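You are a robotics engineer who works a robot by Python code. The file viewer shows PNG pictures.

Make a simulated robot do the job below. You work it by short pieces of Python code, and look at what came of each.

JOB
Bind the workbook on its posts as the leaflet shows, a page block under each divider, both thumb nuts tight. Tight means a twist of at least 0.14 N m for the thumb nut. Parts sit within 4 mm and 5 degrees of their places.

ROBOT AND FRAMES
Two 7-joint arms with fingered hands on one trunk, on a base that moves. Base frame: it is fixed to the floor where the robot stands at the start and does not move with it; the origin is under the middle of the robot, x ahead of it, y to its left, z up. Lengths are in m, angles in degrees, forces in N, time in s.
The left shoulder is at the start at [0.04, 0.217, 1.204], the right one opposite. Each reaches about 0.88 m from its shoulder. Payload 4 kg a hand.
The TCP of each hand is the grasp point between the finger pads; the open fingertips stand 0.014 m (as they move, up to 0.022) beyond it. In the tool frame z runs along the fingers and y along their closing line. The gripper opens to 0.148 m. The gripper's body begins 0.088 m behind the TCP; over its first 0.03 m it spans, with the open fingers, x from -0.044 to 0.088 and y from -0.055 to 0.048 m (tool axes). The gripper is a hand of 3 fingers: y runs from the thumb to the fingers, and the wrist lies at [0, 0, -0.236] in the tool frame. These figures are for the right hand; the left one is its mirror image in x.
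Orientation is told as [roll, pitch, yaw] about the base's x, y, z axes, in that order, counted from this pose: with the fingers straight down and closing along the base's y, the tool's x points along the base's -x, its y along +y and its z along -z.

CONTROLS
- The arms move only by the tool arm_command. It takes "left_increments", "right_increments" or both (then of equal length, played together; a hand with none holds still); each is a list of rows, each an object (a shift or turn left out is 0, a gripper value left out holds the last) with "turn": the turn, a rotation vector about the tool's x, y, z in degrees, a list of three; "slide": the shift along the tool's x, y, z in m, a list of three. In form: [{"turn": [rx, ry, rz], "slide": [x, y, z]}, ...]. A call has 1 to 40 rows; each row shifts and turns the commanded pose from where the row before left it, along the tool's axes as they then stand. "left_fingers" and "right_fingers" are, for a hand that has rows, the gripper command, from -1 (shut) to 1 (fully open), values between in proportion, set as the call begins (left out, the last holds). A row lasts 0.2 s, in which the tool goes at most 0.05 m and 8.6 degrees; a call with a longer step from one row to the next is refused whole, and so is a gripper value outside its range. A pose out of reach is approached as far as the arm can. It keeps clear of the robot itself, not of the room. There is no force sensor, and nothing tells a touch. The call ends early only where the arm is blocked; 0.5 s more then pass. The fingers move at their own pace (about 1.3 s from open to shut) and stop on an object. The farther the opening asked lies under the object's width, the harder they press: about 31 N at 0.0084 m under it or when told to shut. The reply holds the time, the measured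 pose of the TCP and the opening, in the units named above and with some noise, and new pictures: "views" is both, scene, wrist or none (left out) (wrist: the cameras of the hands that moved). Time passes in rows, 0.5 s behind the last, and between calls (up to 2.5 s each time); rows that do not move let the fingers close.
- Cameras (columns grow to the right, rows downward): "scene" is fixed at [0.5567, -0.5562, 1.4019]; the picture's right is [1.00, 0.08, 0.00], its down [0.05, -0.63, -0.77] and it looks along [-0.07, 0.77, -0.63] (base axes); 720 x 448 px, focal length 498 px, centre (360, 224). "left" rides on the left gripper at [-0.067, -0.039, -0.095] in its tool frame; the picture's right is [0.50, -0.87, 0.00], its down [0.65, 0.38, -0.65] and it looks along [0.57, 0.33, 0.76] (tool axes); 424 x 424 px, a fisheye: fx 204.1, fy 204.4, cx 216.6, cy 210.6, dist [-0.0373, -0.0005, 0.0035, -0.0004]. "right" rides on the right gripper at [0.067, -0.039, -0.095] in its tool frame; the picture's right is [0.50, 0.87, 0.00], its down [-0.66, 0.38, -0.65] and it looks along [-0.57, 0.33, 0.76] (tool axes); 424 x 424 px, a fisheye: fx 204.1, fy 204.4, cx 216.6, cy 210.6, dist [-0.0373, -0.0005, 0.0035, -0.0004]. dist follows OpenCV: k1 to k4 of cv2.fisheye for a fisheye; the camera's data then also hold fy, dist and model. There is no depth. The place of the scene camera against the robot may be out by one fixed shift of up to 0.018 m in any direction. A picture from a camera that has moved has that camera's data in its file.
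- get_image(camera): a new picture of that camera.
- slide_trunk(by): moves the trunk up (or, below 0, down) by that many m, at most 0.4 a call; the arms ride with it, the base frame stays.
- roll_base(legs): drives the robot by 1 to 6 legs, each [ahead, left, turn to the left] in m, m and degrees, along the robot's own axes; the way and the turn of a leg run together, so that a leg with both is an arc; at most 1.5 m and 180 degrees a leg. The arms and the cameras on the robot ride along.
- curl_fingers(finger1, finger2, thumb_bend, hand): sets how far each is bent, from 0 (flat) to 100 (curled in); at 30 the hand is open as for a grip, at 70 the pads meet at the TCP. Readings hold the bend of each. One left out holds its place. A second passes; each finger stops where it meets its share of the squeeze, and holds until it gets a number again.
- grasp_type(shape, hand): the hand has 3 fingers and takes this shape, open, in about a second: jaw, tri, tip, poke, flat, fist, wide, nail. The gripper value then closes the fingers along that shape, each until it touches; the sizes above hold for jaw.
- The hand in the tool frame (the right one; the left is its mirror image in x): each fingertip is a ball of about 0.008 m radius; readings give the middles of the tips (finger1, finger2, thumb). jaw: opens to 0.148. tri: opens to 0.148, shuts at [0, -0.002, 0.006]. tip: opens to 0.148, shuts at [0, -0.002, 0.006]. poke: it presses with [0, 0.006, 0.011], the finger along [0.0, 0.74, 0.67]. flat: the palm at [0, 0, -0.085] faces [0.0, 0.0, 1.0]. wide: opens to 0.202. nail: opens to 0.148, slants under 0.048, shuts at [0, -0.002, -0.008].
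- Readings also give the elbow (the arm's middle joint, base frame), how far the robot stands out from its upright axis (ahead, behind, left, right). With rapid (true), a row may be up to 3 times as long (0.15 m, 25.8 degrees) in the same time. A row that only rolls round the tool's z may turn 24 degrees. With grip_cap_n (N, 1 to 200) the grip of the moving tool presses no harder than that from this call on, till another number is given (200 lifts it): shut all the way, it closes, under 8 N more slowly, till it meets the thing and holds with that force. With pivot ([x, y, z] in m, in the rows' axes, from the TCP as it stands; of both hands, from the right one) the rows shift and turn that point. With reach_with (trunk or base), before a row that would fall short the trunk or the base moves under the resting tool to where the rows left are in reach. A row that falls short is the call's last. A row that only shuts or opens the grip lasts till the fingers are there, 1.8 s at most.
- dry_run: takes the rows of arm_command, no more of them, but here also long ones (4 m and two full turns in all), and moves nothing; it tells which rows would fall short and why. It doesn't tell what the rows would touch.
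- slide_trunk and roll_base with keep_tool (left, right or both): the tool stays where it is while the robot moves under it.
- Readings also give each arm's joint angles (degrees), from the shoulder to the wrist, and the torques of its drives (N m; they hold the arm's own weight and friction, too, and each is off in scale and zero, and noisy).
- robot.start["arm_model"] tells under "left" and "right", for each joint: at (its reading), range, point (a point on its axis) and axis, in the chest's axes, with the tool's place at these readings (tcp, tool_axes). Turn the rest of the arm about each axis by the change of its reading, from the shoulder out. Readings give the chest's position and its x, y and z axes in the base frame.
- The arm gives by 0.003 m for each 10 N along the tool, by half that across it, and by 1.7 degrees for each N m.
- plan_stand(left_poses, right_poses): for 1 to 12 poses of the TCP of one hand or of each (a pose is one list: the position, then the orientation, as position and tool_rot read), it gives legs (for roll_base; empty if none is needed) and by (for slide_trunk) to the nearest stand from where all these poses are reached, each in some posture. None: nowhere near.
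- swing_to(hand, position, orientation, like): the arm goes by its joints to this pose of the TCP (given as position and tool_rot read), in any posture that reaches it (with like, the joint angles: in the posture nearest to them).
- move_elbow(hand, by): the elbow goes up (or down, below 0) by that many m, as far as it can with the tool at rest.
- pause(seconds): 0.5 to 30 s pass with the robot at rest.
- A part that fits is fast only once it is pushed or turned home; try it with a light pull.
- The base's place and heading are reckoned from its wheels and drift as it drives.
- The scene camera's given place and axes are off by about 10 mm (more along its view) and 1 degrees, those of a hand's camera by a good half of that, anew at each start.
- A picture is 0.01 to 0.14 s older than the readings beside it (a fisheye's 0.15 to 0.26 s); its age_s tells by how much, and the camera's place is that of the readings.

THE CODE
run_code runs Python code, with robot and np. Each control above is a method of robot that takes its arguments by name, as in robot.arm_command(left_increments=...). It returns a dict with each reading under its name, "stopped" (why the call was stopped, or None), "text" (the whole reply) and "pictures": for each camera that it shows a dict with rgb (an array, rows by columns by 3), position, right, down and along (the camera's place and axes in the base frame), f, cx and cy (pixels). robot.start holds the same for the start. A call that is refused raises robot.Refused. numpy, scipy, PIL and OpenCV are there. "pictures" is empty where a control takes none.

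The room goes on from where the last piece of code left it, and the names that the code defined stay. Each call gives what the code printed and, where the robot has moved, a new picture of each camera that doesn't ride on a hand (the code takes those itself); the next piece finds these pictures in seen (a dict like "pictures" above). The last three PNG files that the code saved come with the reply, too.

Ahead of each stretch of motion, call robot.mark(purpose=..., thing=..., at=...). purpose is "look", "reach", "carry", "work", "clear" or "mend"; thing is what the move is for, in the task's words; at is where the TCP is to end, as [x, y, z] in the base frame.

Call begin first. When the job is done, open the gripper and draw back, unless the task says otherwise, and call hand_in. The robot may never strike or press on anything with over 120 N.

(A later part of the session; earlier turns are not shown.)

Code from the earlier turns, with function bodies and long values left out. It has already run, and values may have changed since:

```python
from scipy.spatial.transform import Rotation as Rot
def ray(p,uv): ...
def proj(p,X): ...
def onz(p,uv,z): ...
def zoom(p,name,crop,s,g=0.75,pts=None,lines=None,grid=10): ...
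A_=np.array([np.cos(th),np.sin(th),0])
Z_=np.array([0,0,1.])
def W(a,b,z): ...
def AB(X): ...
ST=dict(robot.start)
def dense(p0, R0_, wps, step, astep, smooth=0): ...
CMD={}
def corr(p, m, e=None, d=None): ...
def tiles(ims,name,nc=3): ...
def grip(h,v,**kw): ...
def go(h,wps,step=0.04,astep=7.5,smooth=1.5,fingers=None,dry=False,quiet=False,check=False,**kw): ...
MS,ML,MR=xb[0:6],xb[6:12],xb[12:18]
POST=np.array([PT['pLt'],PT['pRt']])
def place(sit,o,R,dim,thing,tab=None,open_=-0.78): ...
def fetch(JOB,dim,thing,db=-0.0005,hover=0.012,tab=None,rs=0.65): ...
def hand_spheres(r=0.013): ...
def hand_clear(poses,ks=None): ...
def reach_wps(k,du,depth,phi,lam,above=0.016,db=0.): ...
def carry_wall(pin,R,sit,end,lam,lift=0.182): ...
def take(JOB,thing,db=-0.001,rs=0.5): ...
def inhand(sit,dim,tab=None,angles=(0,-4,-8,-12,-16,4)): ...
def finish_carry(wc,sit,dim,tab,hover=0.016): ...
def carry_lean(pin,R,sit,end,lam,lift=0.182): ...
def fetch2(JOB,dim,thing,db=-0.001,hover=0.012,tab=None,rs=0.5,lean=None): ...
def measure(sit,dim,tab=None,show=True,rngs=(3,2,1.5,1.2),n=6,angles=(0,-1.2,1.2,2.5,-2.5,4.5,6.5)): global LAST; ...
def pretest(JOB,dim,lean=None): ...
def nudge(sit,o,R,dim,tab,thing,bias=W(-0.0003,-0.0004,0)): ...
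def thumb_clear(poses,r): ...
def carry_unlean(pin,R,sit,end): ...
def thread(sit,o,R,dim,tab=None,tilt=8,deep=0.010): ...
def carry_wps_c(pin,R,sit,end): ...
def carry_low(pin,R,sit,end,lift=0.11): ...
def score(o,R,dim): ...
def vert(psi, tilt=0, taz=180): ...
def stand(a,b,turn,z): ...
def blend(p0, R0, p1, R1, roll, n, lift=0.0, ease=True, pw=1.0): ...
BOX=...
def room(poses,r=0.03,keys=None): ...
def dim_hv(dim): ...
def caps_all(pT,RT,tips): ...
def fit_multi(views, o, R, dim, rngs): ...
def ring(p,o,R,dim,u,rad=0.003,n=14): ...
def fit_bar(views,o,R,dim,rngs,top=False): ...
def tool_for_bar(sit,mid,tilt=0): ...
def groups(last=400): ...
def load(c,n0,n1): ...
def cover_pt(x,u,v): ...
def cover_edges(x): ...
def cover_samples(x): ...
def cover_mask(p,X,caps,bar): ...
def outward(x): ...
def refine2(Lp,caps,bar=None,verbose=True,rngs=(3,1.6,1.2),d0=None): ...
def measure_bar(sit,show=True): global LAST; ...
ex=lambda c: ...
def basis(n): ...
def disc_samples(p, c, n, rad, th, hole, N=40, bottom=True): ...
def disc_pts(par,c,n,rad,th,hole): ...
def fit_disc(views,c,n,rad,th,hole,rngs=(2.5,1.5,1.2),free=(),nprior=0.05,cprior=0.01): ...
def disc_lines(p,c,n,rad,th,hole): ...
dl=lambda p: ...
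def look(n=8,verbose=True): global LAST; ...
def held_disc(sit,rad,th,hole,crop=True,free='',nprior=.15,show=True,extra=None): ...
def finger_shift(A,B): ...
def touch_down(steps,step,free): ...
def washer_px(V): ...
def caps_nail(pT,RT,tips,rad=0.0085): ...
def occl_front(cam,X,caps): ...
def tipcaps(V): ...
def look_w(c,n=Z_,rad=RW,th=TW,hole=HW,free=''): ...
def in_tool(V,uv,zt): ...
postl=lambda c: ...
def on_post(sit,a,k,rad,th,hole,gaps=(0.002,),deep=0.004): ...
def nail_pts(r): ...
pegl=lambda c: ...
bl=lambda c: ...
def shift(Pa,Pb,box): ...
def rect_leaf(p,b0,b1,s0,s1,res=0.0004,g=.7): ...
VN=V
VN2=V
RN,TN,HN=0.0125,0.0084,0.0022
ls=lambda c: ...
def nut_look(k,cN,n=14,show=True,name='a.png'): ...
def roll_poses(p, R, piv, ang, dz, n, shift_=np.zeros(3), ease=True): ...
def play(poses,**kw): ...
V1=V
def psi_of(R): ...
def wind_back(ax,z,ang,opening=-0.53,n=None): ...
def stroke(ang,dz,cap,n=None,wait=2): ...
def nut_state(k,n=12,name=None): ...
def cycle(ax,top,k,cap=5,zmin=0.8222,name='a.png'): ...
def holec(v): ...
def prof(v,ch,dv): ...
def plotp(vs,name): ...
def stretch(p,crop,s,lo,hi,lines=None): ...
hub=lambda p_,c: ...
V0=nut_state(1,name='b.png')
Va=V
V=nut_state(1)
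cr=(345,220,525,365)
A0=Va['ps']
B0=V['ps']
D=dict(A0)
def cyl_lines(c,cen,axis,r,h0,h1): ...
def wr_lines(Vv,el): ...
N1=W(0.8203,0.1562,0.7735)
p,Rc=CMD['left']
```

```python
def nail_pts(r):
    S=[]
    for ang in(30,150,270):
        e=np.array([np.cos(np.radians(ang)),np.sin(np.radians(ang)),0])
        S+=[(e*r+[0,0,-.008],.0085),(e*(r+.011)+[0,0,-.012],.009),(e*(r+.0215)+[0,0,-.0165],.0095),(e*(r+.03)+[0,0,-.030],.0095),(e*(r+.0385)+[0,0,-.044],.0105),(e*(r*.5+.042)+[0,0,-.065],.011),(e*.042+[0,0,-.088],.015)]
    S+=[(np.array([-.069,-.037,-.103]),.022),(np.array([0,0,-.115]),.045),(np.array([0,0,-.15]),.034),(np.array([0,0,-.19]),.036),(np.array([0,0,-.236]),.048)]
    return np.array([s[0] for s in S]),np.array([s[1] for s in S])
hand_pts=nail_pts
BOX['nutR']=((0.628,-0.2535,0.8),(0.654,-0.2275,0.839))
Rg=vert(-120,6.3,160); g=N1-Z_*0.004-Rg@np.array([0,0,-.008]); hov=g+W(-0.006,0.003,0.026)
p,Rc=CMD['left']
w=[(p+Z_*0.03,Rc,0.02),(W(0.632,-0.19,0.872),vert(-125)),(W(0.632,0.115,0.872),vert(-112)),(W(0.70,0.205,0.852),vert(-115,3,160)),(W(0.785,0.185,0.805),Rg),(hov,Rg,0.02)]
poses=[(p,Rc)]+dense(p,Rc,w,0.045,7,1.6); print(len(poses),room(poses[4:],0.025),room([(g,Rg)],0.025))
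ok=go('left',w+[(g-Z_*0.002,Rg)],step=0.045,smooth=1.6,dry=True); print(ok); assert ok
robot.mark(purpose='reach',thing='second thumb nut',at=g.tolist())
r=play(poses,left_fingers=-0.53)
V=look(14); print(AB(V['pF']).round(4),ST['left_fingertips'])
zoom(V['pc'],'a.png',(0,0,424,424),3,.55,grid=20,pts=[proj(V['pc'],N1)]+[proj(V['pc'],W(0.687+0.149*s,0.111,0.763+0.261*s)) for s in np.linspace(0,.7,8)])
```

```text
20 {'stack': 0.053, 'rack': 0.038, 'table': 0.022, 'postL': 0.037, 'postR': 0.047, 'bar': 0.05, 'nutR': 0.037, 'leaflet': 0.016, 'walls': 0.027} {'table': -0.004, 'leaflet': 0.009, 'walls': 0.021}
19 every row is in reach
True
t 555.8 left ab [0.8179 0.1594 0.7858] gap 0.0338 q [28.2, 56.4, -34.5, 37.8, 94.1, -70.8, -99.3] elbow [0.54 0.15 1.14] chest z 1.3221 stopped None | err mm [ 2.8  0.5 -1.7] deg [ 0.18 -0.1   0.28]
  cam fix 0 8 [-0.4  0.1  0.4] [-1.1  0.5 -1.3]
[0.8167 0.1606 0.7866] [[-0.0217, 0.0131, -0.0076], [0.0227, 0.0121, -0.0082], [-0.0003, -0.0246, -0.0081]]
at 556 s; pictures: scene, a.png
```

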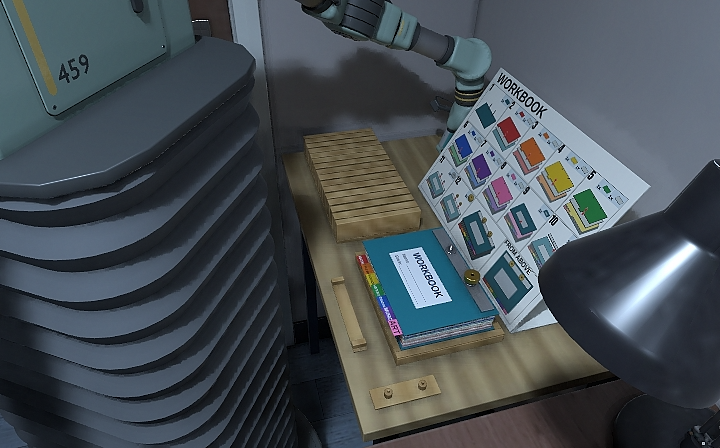

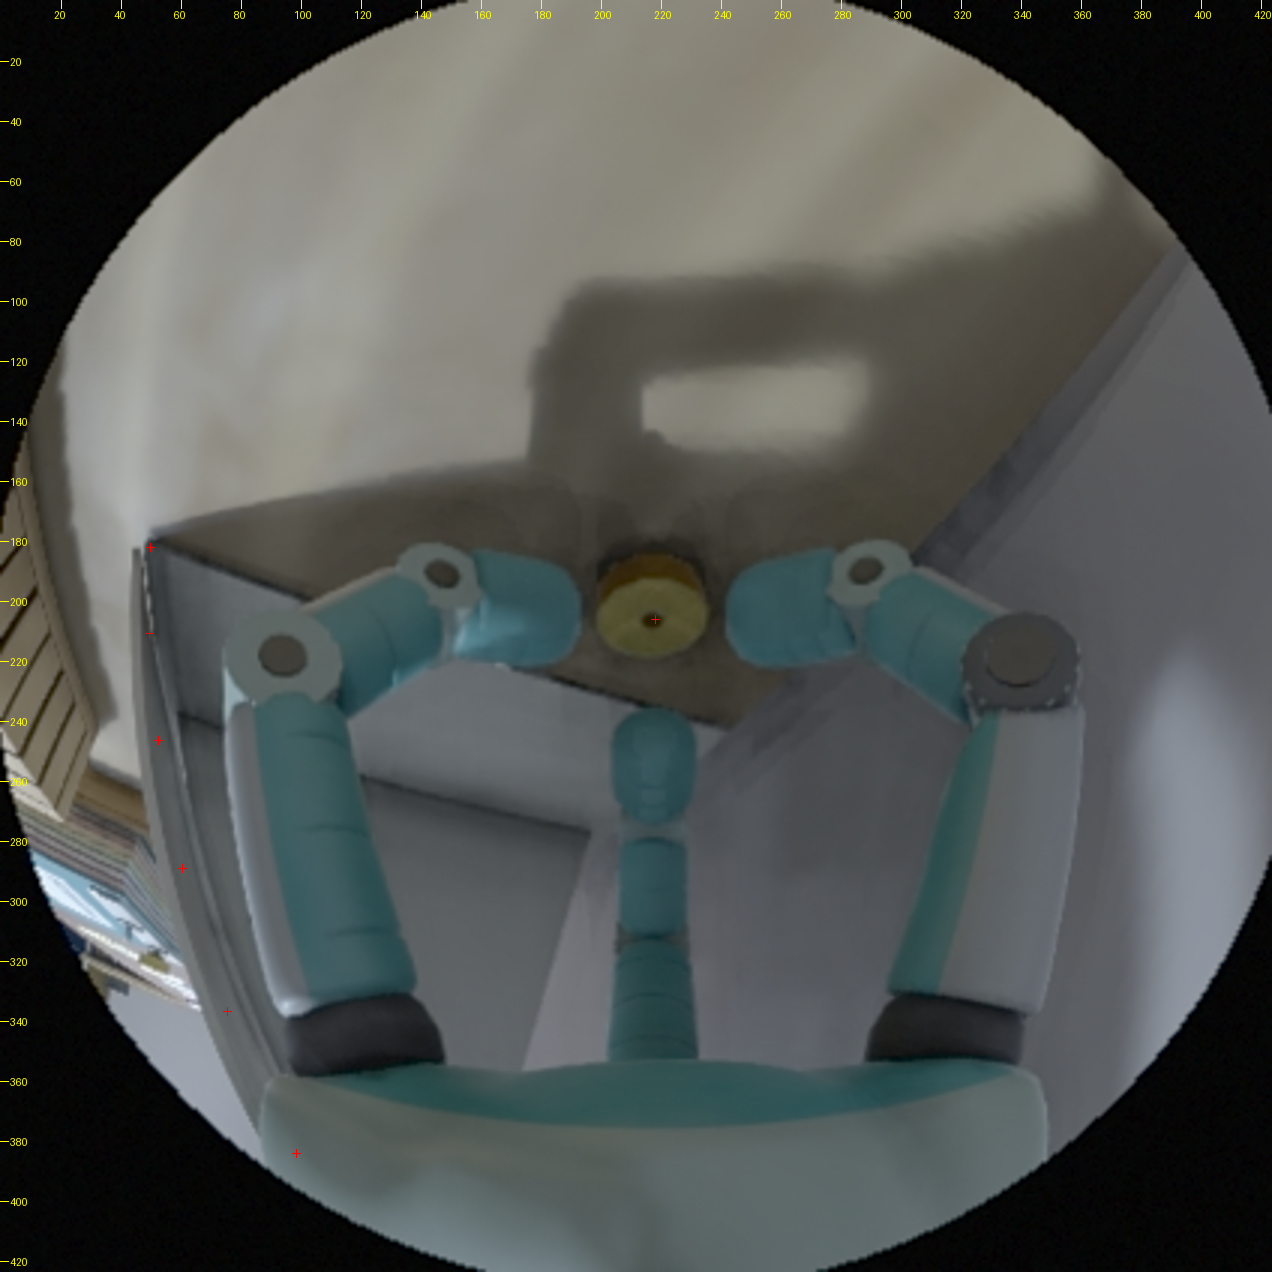

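```python
print('prop foot',[AB(onz(V['pc'],np.array(x,float),0.764)).round(3) for x in ((121,258),(196,276.5))],'base edge',[AB(onz(V['pc'],np.array(x,float),0.762)).round(3) for x in ((100,199),(190,228.5),(240,242))])
pc0=corr(V['L'],ML)
a,s=fit_disc([(pc0,1,tipcaps(V)),(VN['pc'],1,tipcaps(VN)),(VN2['pc'],1,tipcaps(VN2))],N1,Z_,RN,TN,HN,rngs=(3,2,1.5,1.2),free='',nprior=.003); print(AB(a[0]).round(4),s)
a,s=fit_disc([(pc0,1,tipcaps(V))],N1,Z_,RN,TN,HN,rngs=(3,2,1.5,1.2),free='',nprior=.003,cprior=.003); print(AB(a[0]).round(4),s)
n1=onz(pc0,proj(pc0,a[0]),0.7738); print(AB(n1).round(4),AB(V['pT']).round(4))
p,Rc=CMD['left']; g=n1-Z_*0.0032-Rg@np.array([0,0,-.008]); d=g-V['pT']; print(AB(d)*1000)
assert go('left',[(p+d*[1,1,0.45],Rc,0.008),(p+d,Rc,0.005)],smooth=1,dry=True)
go('left',[(p+d*[1,1,0.45],Rc,0.008),(p+d,Rc,0.005)],smooth=1)
V=look(12,False); pc0=corr(V['L'],ML); print(AB(V['pT']).round(4),ST['left_joint torques'],ST['left_fingertips'])
a,s=fit_disc([(pc0,1,tipcaps(V))],n1,Z_,RN,TN,HN,rngs=(3,2,1.5,1.2),free='',nprior=.003,cprior=.003); print(AB(a[0]).round(4),s,'in tool',(V['RT'].T@(a[0]-V['pT'])*1000).round(1),proj(pc0,a[0]).round(1))
X=V['pT']+np.array(ST['left_fingertips'])@V['RT'].T; print('tips - nut top',(AB(X-a[0])*1000).round(1),(AB(X.mean(0)-a[0])*1000).round(1))
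tiles([zoom(pc0,None,(160,175,275,270),8,.5,lines=disc_lines(pc0,*a)),zoom(V['ps'],None,(420,20,530,170),5,.7)],'a.png',2)
```

```text
prop foot [array([0.77 , 0.031, 0.764]), array([0.864, 0.031, 0.764])] base edge [array([0.738, 0.112, 0.762]), array([0.819, 0.112, 0.762]), array([0.872, 0.114, 0.762])]
[0.8192 0.1565 0.7724] [(64, 0.17), (64, 0.54), (64, 0.38)]
[0.8189 0.1579 0.7757] [(64, 0.79)]
[0.82   0.1563 0.7738] [0.8173 0.1607 0.7862]
[  3.5742  -4.7051 -23.5408]
6 every row is in reach
t 557.5 left ab [0.8209 0.155  0.7627] gap 0.0338 q [33.4, 50.8, -34.2, 24.8, 92.1, -68.1, -108.3] elbow [0.55 0.12 1.13] chest z 1.3221 stopped None | err mm [ 2.2  0.8 -1.3] deg [ 0.09 -0.05  0.27]
[0.8208 0.1558 0.763 ] [10.89, 16.88, 4.42, 1.99, -0.35, 0.28, -0.11] [[-0.0217, 0.0131, -0.0076], [0.0227, 0.0121, -0.0082], [-0.0003, -0.0246, -0.0081]]
[0.8195 0.1579 0.7742] [(64, 0.85)] in tool [ -1.   -1.3 -11.4] [219.5 225.7]
tips - nut top [[-24.6  -2.4  -6.3]
 [ 14.1 -23.5  -0.9]
 [ 12.5  19.7  -2.7]] [ 0.6 -2.1 -3.3]
at 557 s; pictures: scene, a.png
```

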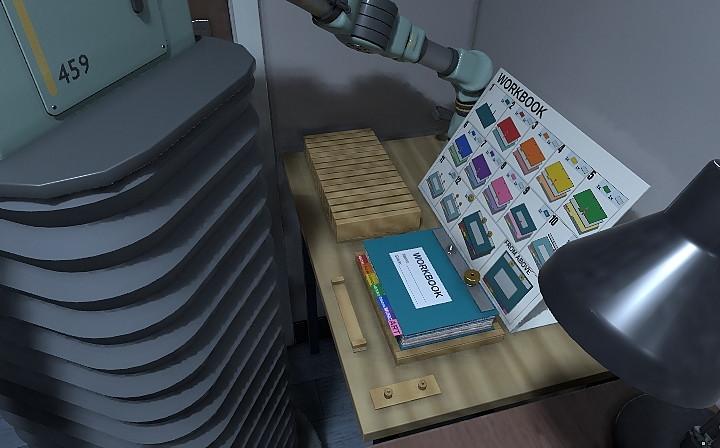

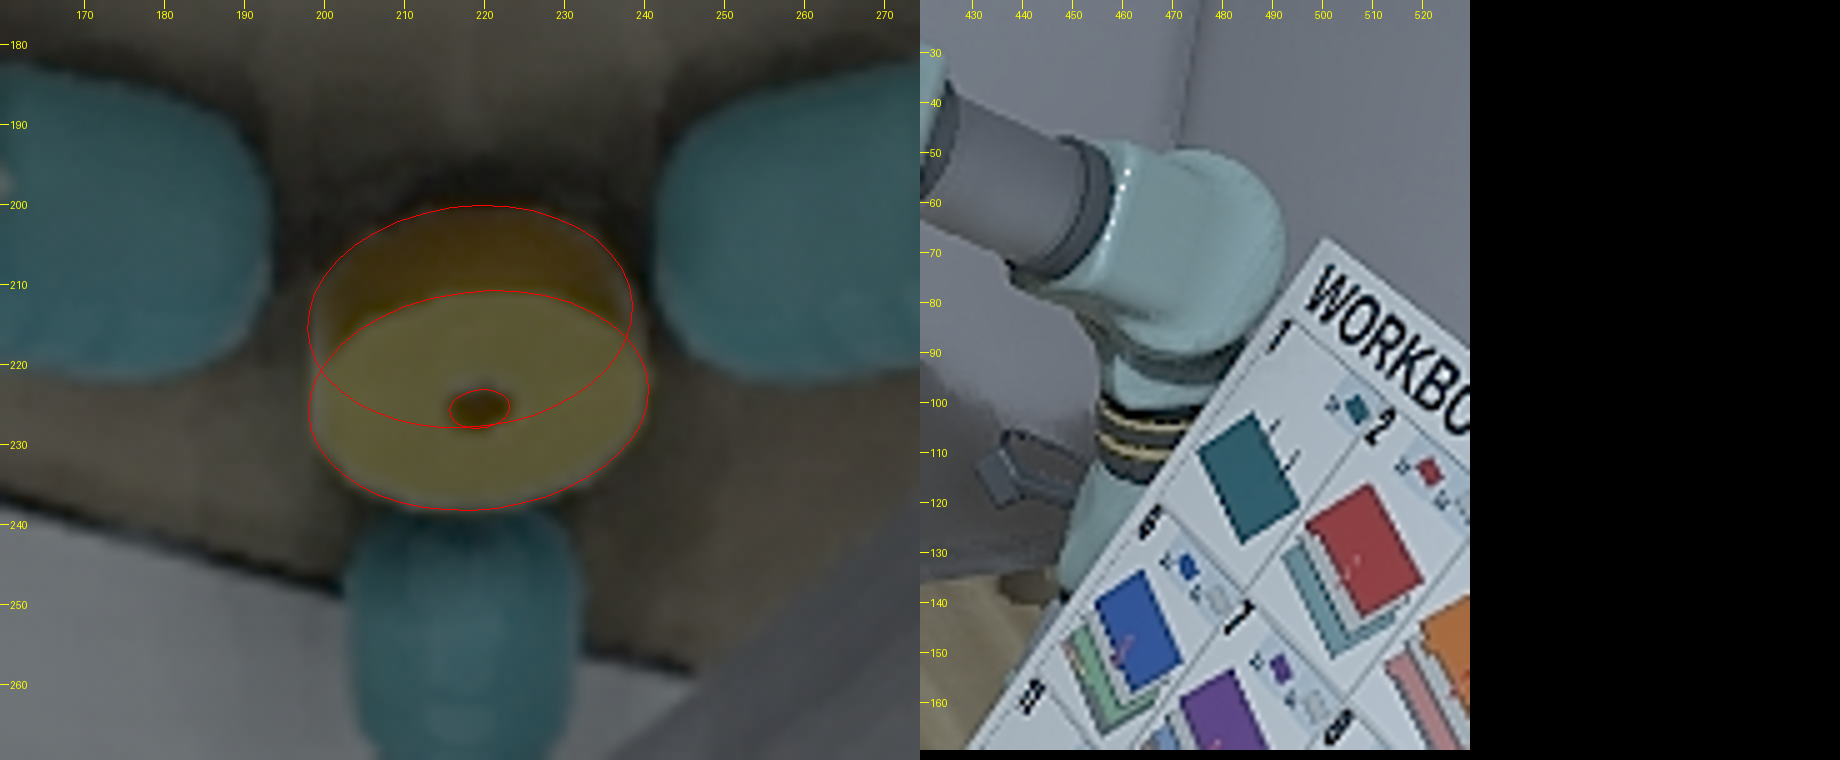

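```python
p,Rc=CMD['left']
poses=[(p+W(-0.0003,0.001,-0.0005),Rc),(p+W(-0.0005,0.0018,-0.0011),Rc)]; play(poses)
grip('left',-1,grip_cap_n=10)
VA=look(8,False); tp=np.array(ST['left_fingertips']); print(np.hypot(tp[:,0],tp[:,1]))
assert np.hypot(tp[:,0],tp[:,1]).mean()>0.016
robot.mark(purpose='carry',thing='thumb nut onto the left post',at=(POST[0]-Z_*0.003).tolist())
p,Rc=CMD['left']
go('left',[(p+Z_*0.008,Rc,0.005),(p+W(-0.008,0.005,0.024),Rc,0.009)],smooth=1)
V=look(12,False); tp=np.array(ST['left_fingertips']); print(tp,np.hypot(tp[:,0],tp[:,1]))
def seat(V,n0,show=None):
    pc0=corr(V['L'],ML); h=holec(V); c0=V['pT']+V['RT']@in_tool(V,h,-0.012); out=[]
    a,s=fit_disc([(pc0,1,tipcaps(dict(V,pF=V['pT'],RF=V['RT'])))],c0,V['RT']@n0,RN,TN,HN,rngs=(3,2,1.5,1.2),free='',nprior=.2,cprior=.002)
    st=(V['RT'].T@(a[0]-V['pT']),V['RT'].T@a[1]); print('  seat',(st[0]*1000).round(1),'normal in tool',st[1].round(3),'tilt',round(np.degrees(np.arccos(-st[1][2])),1),s,h.round(1))
    return st,zoom(pc0,None,(180,185,260,255),10,.5,lines=disc_lines(pc0,*a))
n0=Rg.T@Z_; print(n0)
sA,iA=seat(VA,n0); sB,iB=seat(V,n0); tiles([iA,iB],'a.png',2)
```

```text
t 558.4 left ab [0.8195 0.1559 0.7625] gap 0.0341 q [33.1, 50.8, -34.2, 24.8, 92.2, -67.9, -108.4] elbow [0.55 0.12 1.13] chest z 1.3221 stopped None | err mm [ 1.3 -0.1 -0.4] deg [ 0.09 -0.05  0.27]
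t 559.8 left ab [0.8195 0.1559 0.762 ] gap 0.0219 q [33.1, 50.8, -34.2, 24.8, 92.2, -67.9, -108.4] elbow [0.55 0.12 1.13] chest z 1.3221 stopped None | err mm [ 1.3 -0.1 -0.9] deg [ 0.09 -0.05  0.27]
   tips [[-0.0139, 0.0084, -0.0086], [0.0164, 0.0091, -0.0082], [-0.0005, -0.0193, -0.0095]] [71.0, 70.0, 57.0] tq [10.43, 17.72, 4.55, 2.47, -0.26, 0.18, -0.04]
[0.0162 0.0188 0.0193]
t 561.3 left ab [0.8124 0.1638 0.786 ] gap 0.0219 q [26.2, 57.3, -33.6, 40.2, 94.1, -70.6, -98.1] elbow [0.53 0.16 1.15] chest z 1.3221 stopped None | err mm [ 2.2  2.8 -0.9] deg [ 0.18 -0.1   0.28]
[[-0.0139  0.0084 -0.0086]
 [ 0.0158  0.0092 -0.0082]
 [-0.0005 -0.0193 -0.0095]] [0.0162 0.0183 0.0193]
[ 0.1081 -0.0191 -0.994 ]
  seat [  0.   -1.8 -13.4] normal in tool [ 0.076 -0.039 -0.996] tilt 4.9 [(50, 0.69)] [221.2 228.9]
  seat [  0.1  -1.8 -13.2] normal in tool [ 0.083 -0.04  -0.996] tilt 5.3 [(50, 0.74)] [221.  228.9]
at 561 s; pictures: scene, a.png
```

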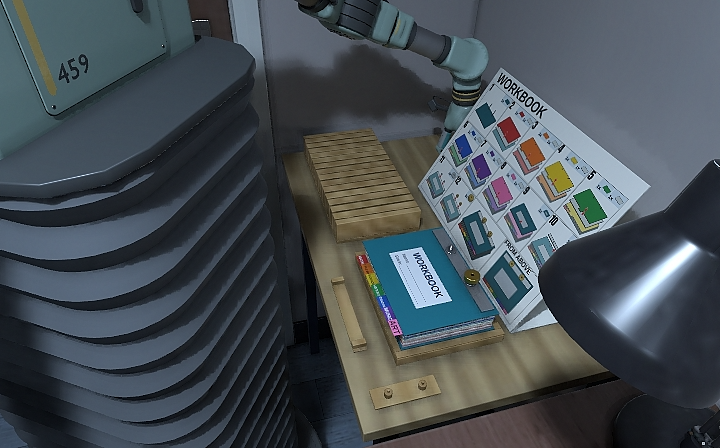

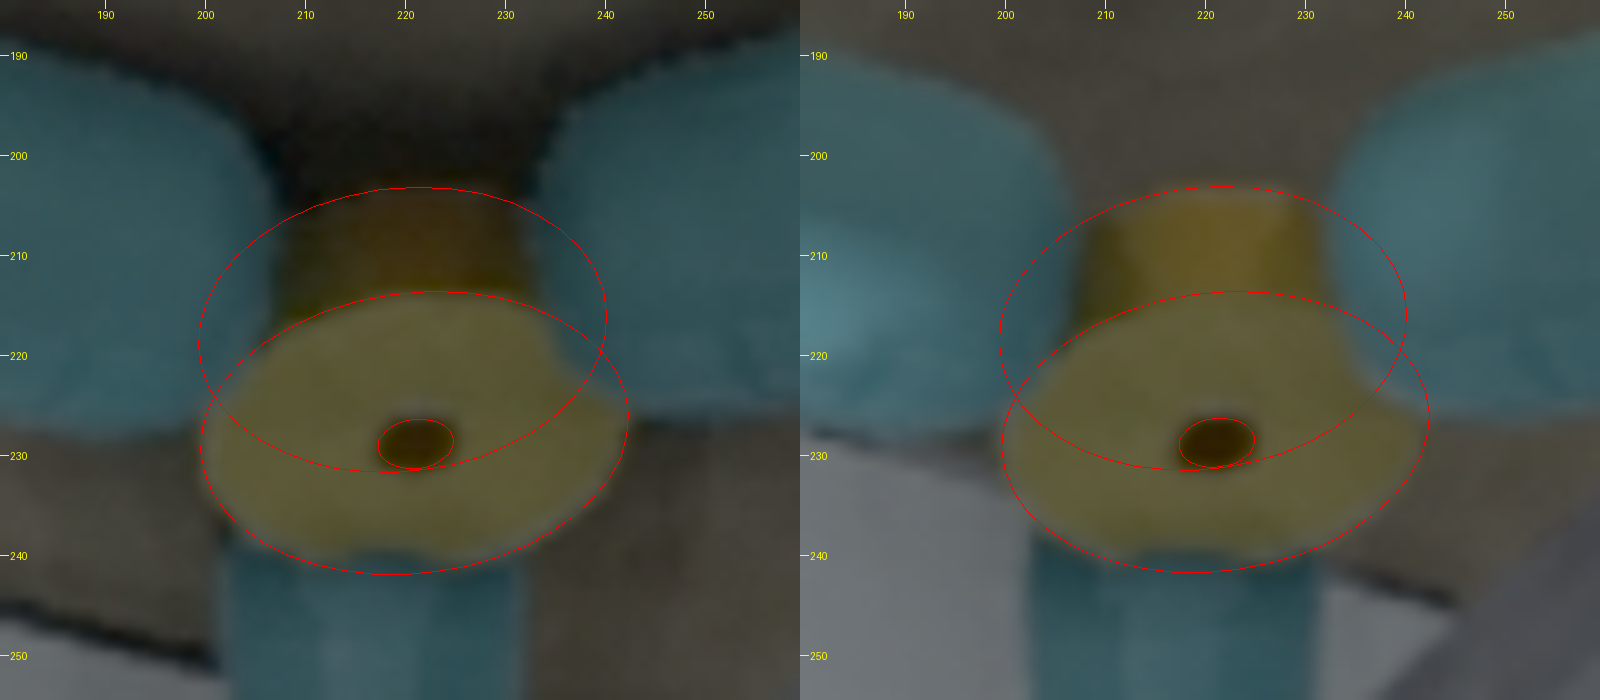

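```python
Rz_=lambda d:Rot.from_rotvec(Z_*np.radians(d)).as_matrix()
cN=in_tool(V,(221.3,228.7),-0.0128); print(cN)
p,Rc=CMD['left']; Rq=Rz_(137)@Rg
end=POST[0]+Z_*0.026-Rq@cN+W(0.0003,0.0003,0)
w=[(W(0.78,0.19,0.815),Rz_(9)@Rg),(W(0.70,0.205,0.855),Rz_(28)@Rg),(W(0.628,0.115,0.875),Rz_(58)@Rg),(W(0.630,-0.10,0.870),Rz_(118)@Rg),(end+W(-0.001,0.006,0.008),Rq),(end,Rq,0.01)]
poses=dense(p,Rc,w,0.04,8,2); print(len(poses),room(poses[1:],0.019)); assert go('left',w,step=0.04,astep=8,smooth=2,dry=True)
go('left',w,step=0.04,astep=8,smooth=2)
nT=Rg.T@Z_
V,cc=nut_look(0,cN)
sB,iB=seat(V,nT); iB.save('b.png')
```

```text
[ 0.0005 -0.0017 -0.0128]
21 {'stack': 0.026, 'rack': 0.044, 'table': 0.043, 'postL': 0.016, 'postR': 0.052, 'bar': 0.023, 'nutR': 0.038, 'leaflet': 0.027, 'walls': 0.054}
21 every row is in reach
t 566.5 left ab [ 0.6416 -0.1581  0.8458] gap 0.0215 q [32.8, 44.2, -49.0, 98.5, 93.7, -118.9, 129.6] elbow [0.54 0.08 1.1 ] chest z 1.3205 stopped None | err mm [0.1 1.2 0.1] deg [ 0.06  0.12 -0.03]
  cam fix 0 62 [-2.7 -1.7  0.5] [-0.2  1.6 -0.7]
  nut top - post tip: vision [-1.2 -0.5 25.6] readings [ 1.6  1.2 25.2] tips [[-0.014, 0.0088, -0.0089], [0.0155, 0.0103, -0.0095], [0.0003, -0.0182, -0.0083]] tq [11.63, 9.16, 7.59, 3.59, -0.29, 0.16, -0.08]
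  seat [  0.7  -1.2 -12.5] normal in tool [ 0.054 -0.064 -0.996] tilt 4.8 [(51, 0.7)] [221.2 228.8]
at 567 s; pictures: scene, a.png, b.png
```

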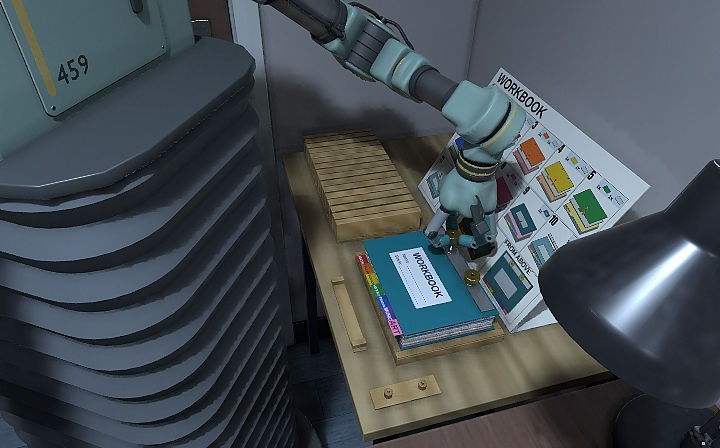

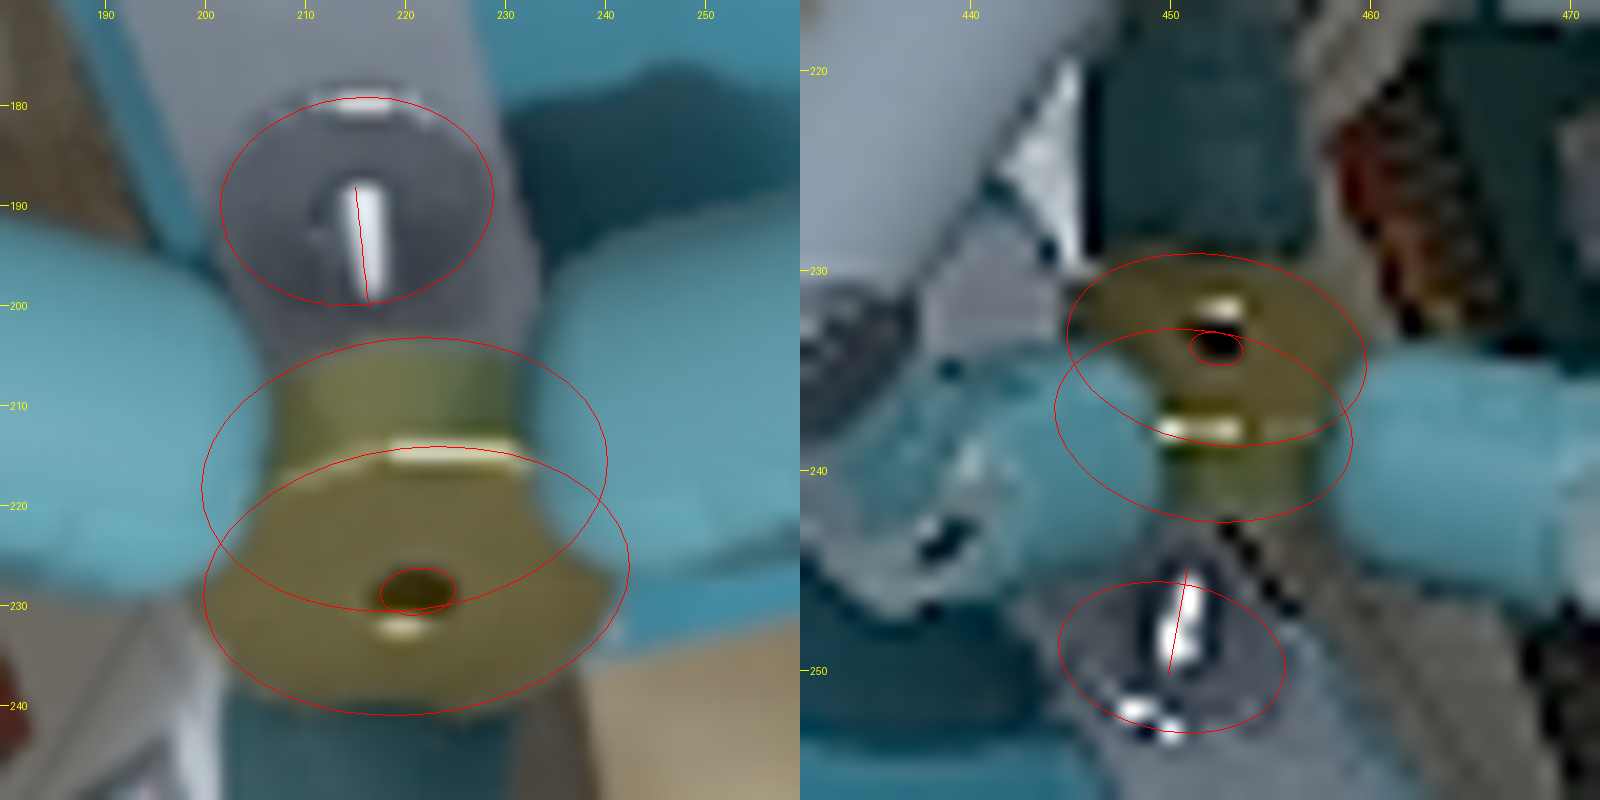

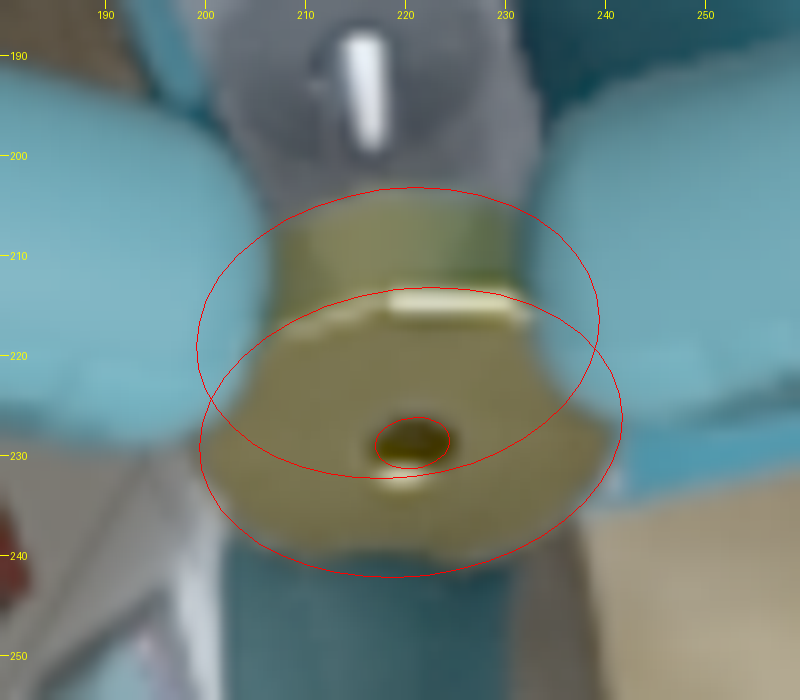

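```python
cN=in_tool(V,(220.9,228.7),-0.0128)
p,Rc=CMD['left']
go('left',[(p+W(0.0007,0.0001,-0.003),Rc),(p+W(0.0007,0.0001,-0.0085),Rc)],step=0.004,smooth=1)
V,cc=nut_look(0,cN)
```

```text
t 567.7 left ab [ 0.6424 -0.1575  0.8354] gap 0.0215 q [32.1, 43.6, -48.8, 97.2, 92.1, -117.6, 128.1] elbow [0.54 0.08 1.1 ] chest z 1.3205 stopped None | err mm [ 0.2  1.6 -1.8] deg [0.09 0.03 0.06]
  cam fix 0 54 [-2.1 -0.1  1. ] [ 0.7  1.1 -0.1]
  nut top - post tip: vision [ 0.2  1.  18.1] readings [ 2.3  1.1 17.1] tips [[-0.014, 0.0088, -0.0089], [0.0155, 0.0103, -0.0095], [0.0003, -0.0182, -0.0083]] tq [11.55, 7.8, 7.37, 3.46, -0.3, 0.14, -0.1]
at 568 s; pictures: scene, a.png
```

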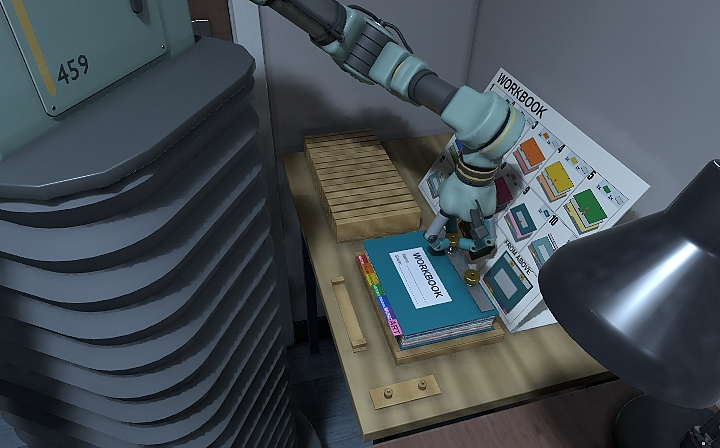

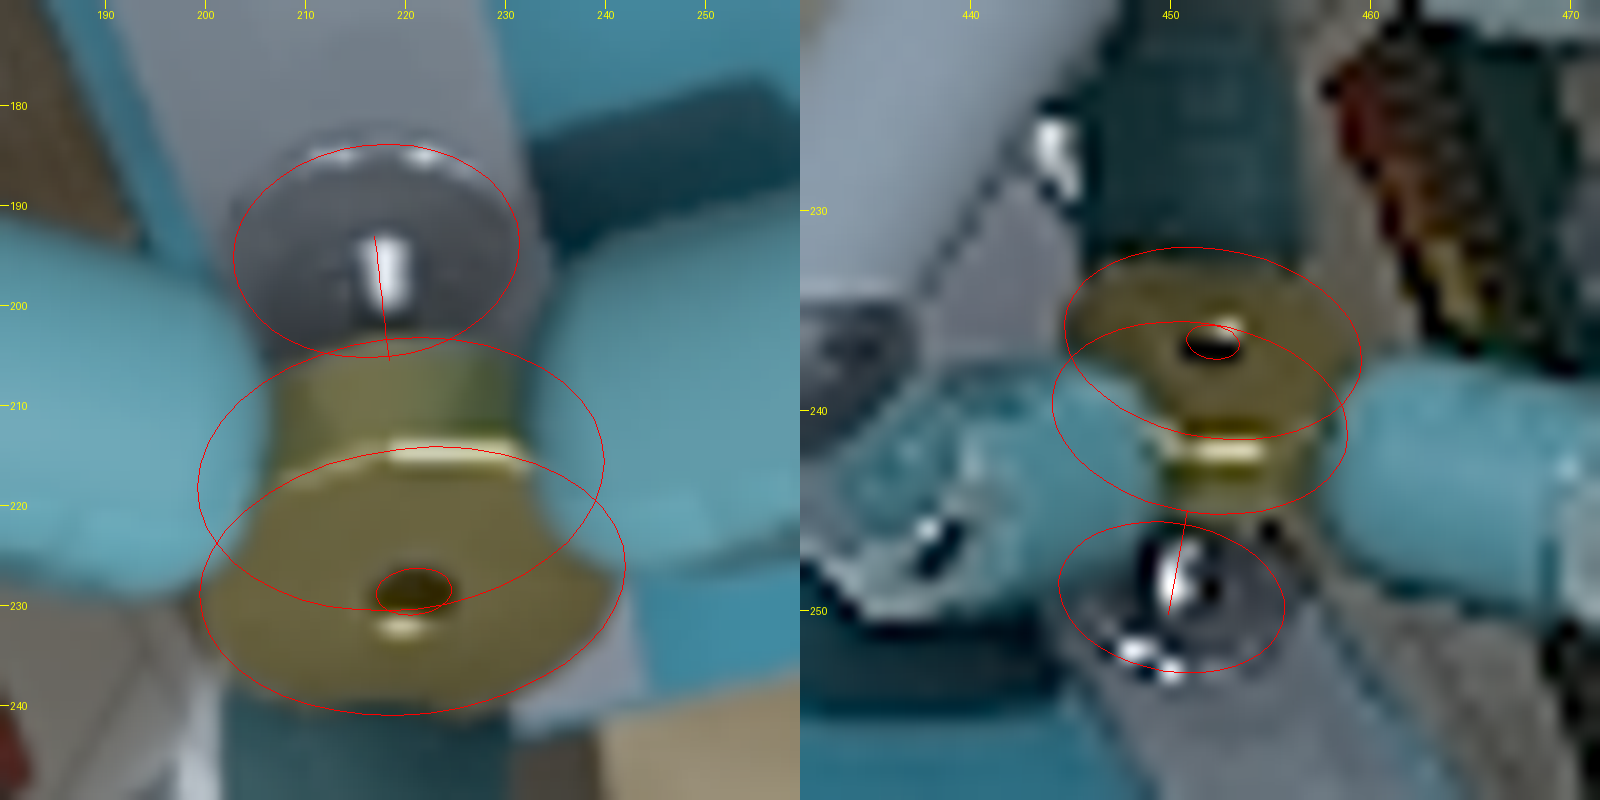

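```python
p,Rc=CMD['left']; Lb=V['L']
go('left',[(p+W(-0.0001,-0.0008,-0.002),Rc),(p+W(-0.0001,-0.0008,-0.0092),Rc)],step=0.0025,smooth=1)
V,cc=nut_look(0,cN); print(holec(V))
print('nut in hand',shift(Lb,V['L'],(210,221,232,237)))
```

```text
t 568.8 left ab [ 0.6438 -0.1588  0.8334] gap 0.0222 q [31.3, 42.6, -47.4, 96.3, 91.2, -118.0, 127.2] elbow [0.54 0.08 1.09] chest z 1.3213 stopped None | err mm [1.7 1.2 5.4] deg [ 0.02 -0.09  0.05]
  cam fix 0 55 [-2.7  0.2  0.6] [-0.1  1.2 -0.5]
  nut top - post tip: vision [ 0.2 -0.3 13.8] readings [ 3.  -0.5 13.2] tips [[-0.013, 0.0076, -0.0103], [0.0155, 0.0103, -0.0095], [-0.0007, -0.0184, -0.0105]] tq [8.57, 4.73, 5.49, 2.73, -0.3, 0.85, -0.08]
[221.1334 231.3564]
Traceback (most recent call last):
  File "code235", line 4, in <module>
    print('nut in hand',shift(Lb,V['L'],(210,221,232,237)))
                        ~~~~~^^^^^^^^^^^^^^^^^^^^^^^^^^^^^
  File "code190", line 9, in shift
    cc,w=cv2.findTransformECC(A[y0:y1,x0:x1].copy(),B,w,cv2.MOTION_TRANSLATION,(3,100,1e-6),None,1)
         ~~~~~~~~~~~~~~~~~~~~^^^^^^^^^^^^^^^^^^^^^^^^^^^^^^^^^^^^^^^^^^^^^^^^^^^^^^^^^^^^^^^^^^^^^^
cv2.error: OpenCV(4.12.0) /io/opencv/modules/video/src/ecc.cpp:589: error: (-7:Iterations do not converge) The algorithm stopped before its convergence. The correlation is going to be minimized. Images may be uncorrelated or non-overlapped in function 'findTransformECC'
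at 569 s; pictures: scene, a.png
```

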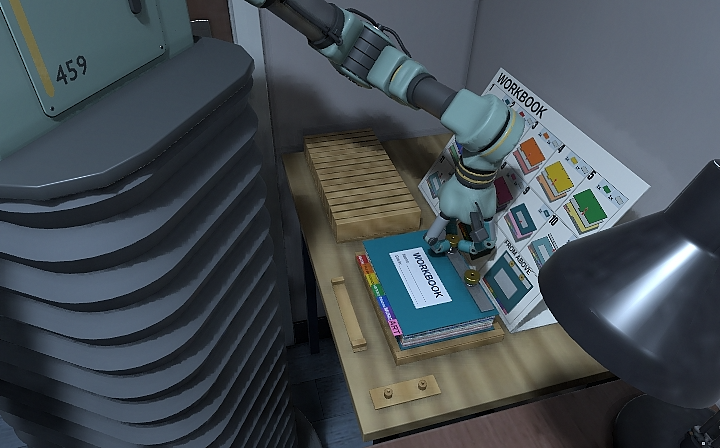

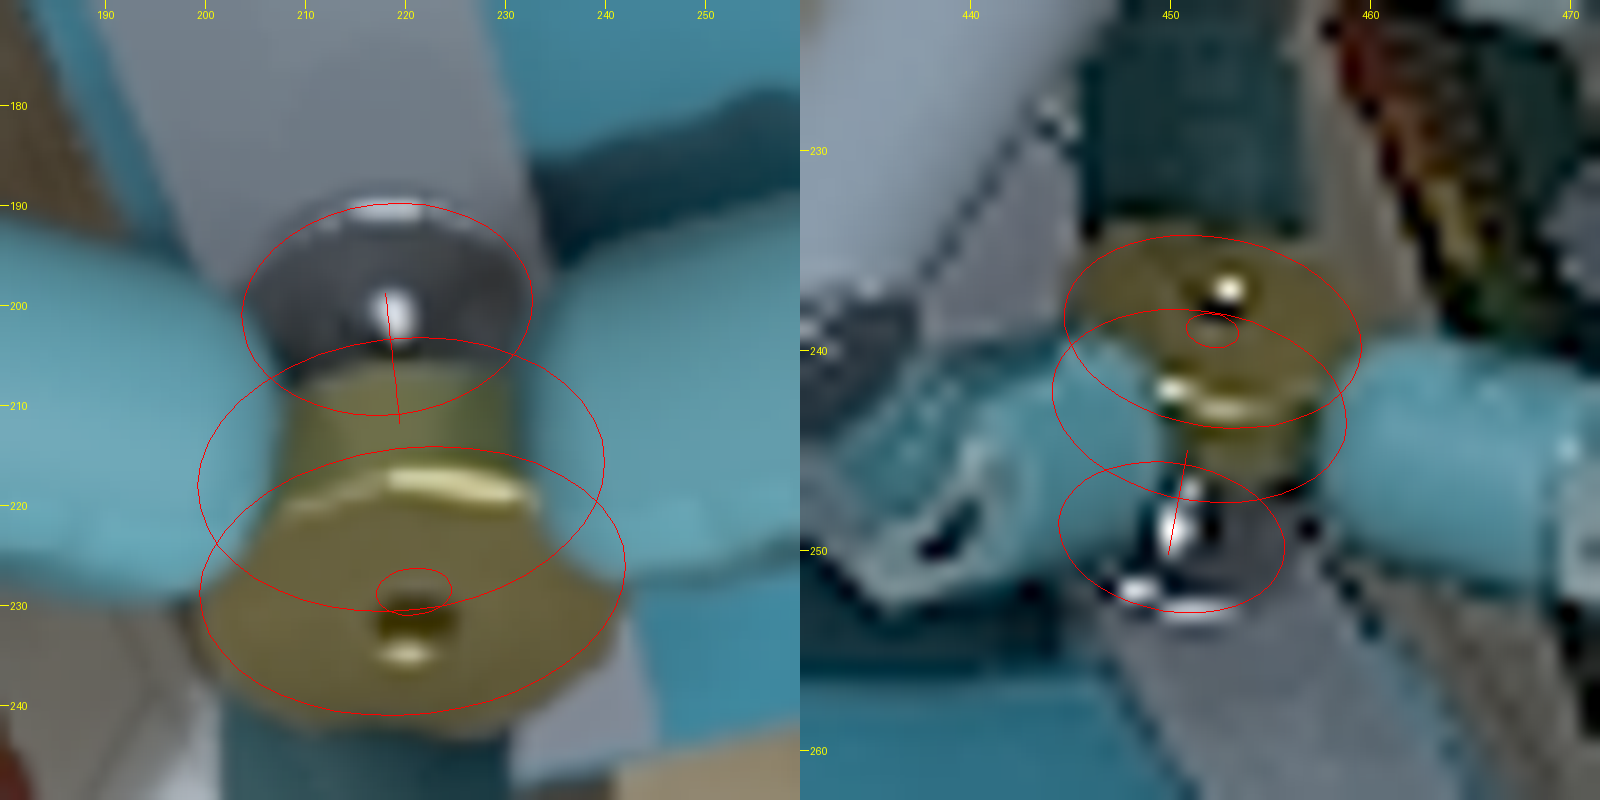

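```python
robot.mark(purpose='mend',thing='thumb nut standing on the post tip',at=(CMD['left'][0]).tolist())
p,Rc=CMD['left']; s_=W(-0.0005,-0.0019,0)
play([(p+Z_*0.003,Rc),(p+Z_*0.006,Rc),(p+Z_*0.0065+s_*0.6,Rc),(p+Z_*0.006+s_,Rc),(p+Z_*0.0045+s_,Rc),(p+Z_*0.003+s_,Rc),(p+Z_*0.002+s_,Rc)])
V=look(10,False); h=holec(V); print(h); cN=in_tool(V,h,-0.0128); print(cN)
V,cc=nut_look(0,cN)
```

```text
t 570.4 left ab [ 0.6435 -0.1609  0.8312] gap 0.0211 q [31.3, 42.4, -47.7, 96.2, 91.0, -117.8, 127.4] elbow [0.54 0.07 1.09] chest z 1.3199 stopped None | err mm [1.9 0.9 1.2] deg [ 0.09  0.03 -0.04]
[221.1124 229.3791]
[ 0.0009 -0.0014 -0.0128]
  cam fix 0 22 [ 1.6  1.3 -1.2] [ 3.1 -3.9 -1. ]
  nut top - post tip: vision [3.6 1.9 8.9] readings [1.7 0.4 9.7] tips [[-0.0131, 0.0084, -0.0093], [0.0155, 0.0103, -0.0095], [0.0002, -0.0175, -0.0097]] tq [11.61, 7.65, 7.62, 3.57, -0.37, 0.2, -0.08]
at 570 s; pictures: scene, a.png
```

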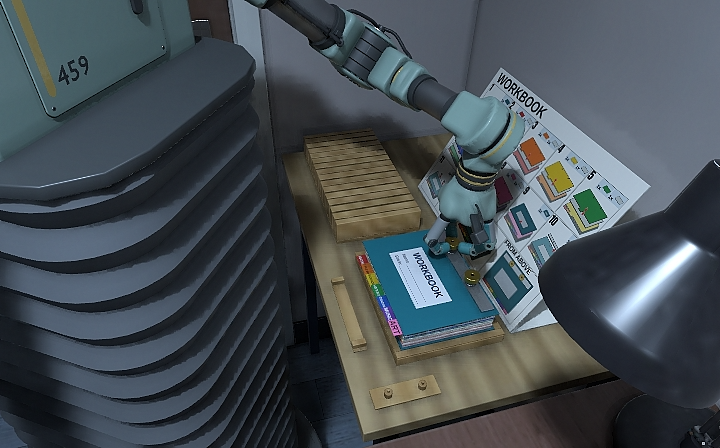

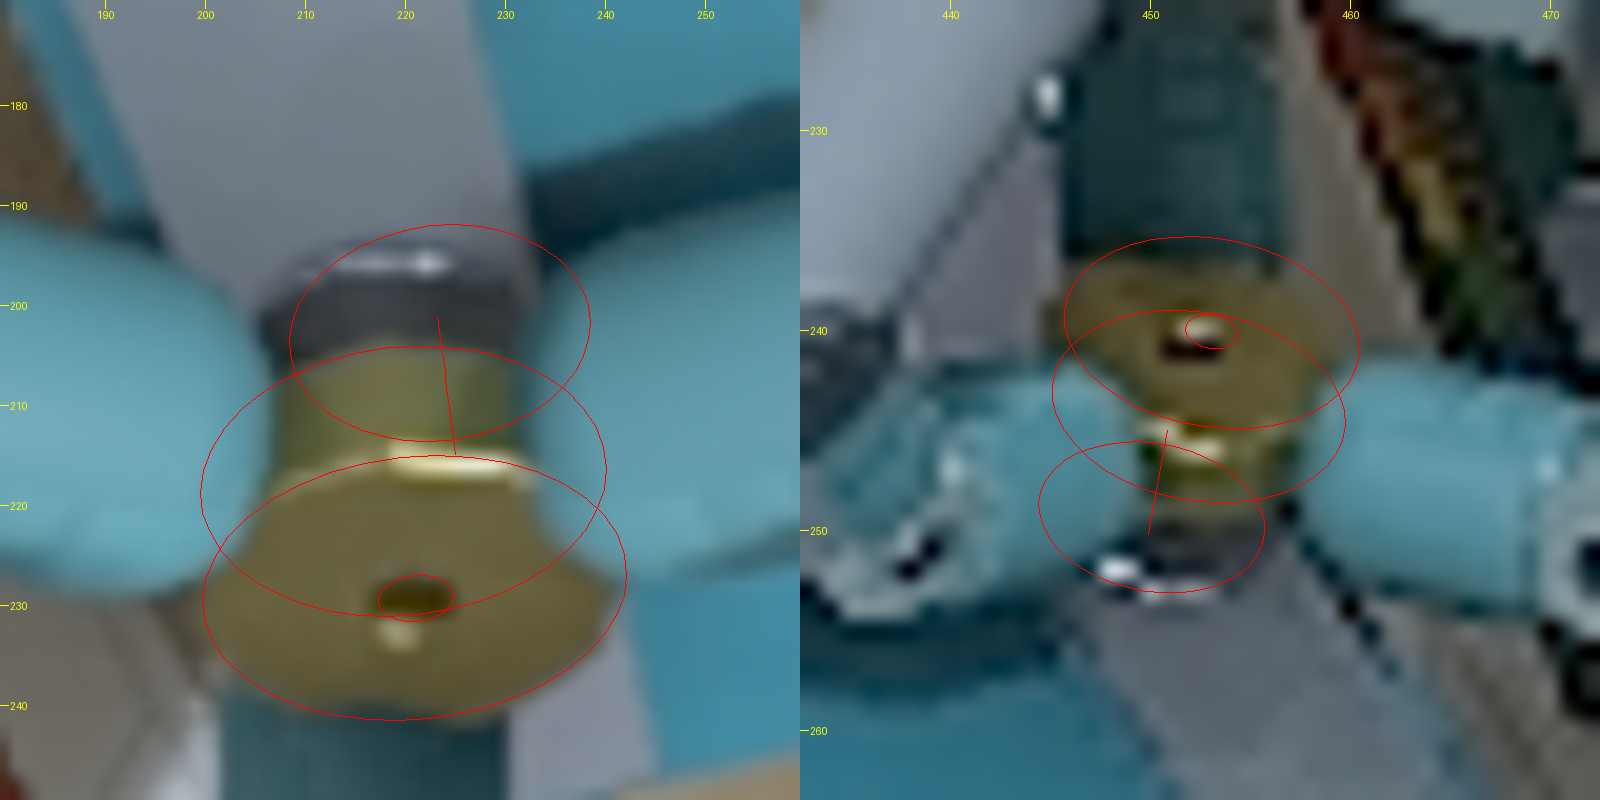

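```python
def zax(p,uv,k):
    d=ray(p,np.array(uv,float)); e=(POST[k]-p['position'])[:2]; t=(e@d[:2])/(d[:2]@d[:2]); X=p['position']+d*t; return round(X[2],4),(AB(X-POST[k])*1000).round(1)
print(zax(V['ps'],(452.1,240.5),0))
robot.mark(purpose='work',thing='thumb nut on the left post',at=(CMD['left'][0]-Z_*0.003).tolist())
p,Rc=CMD['left']
play([(p-Z_*0.0013,Rc),(p-Z_*0.0026,Rc)])
V=look(10); h=holec(V); print(h,ST['left_joint torques'],ST['left_fingertips'])
V,cc=nut_look(0,cN)
```

```text
(np.float64(0.8429), array([ 0.6, -0.4, 10.5]))
t 571.0 left ab [ 0.6433 -0.1602  0.8305] gap 0.0214 q [31.2, 42.2, -47.7, 95.9, 90.6, -117.6, 127.1] elbow [0.54 0.07 1.09] chest z 1.3208 stopped None | err mm [1.7 1.6 3.1] deg [ 0.02 -0.09  0.05]
  cam fix 0 50 [-1.5 -0.5  0.7] [-0.2  1.3 -2.7]
[221.4339 230.2549] [10.02, 6.3, 6.3, 3.05, -0.34, 0.5, -0.09] [[-0.0133, 0.0094, -0.0093], [0.0155, 0.0103, -0.0095], [0.0002, -0.0175, -0.0097]]
  cam fix 0 50 [-1.5 -0.5  0.7] [-0.2  1.3 -2.7]
  nut top - post tip: vision [-0.2 -1.8 10. ] readings [ 1.2 -1.2  9.3] tips [[-0.0133, 0.0094, -0.0093], [0.0155, 0.0103, -0.0095], [0.0002, -0.0175, -0.0097]] tq [10.02, 6.3, 6.3, 3.05, -0.34, 0.5, -0.09]
at 571 s; pictures: scene, a.png
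```

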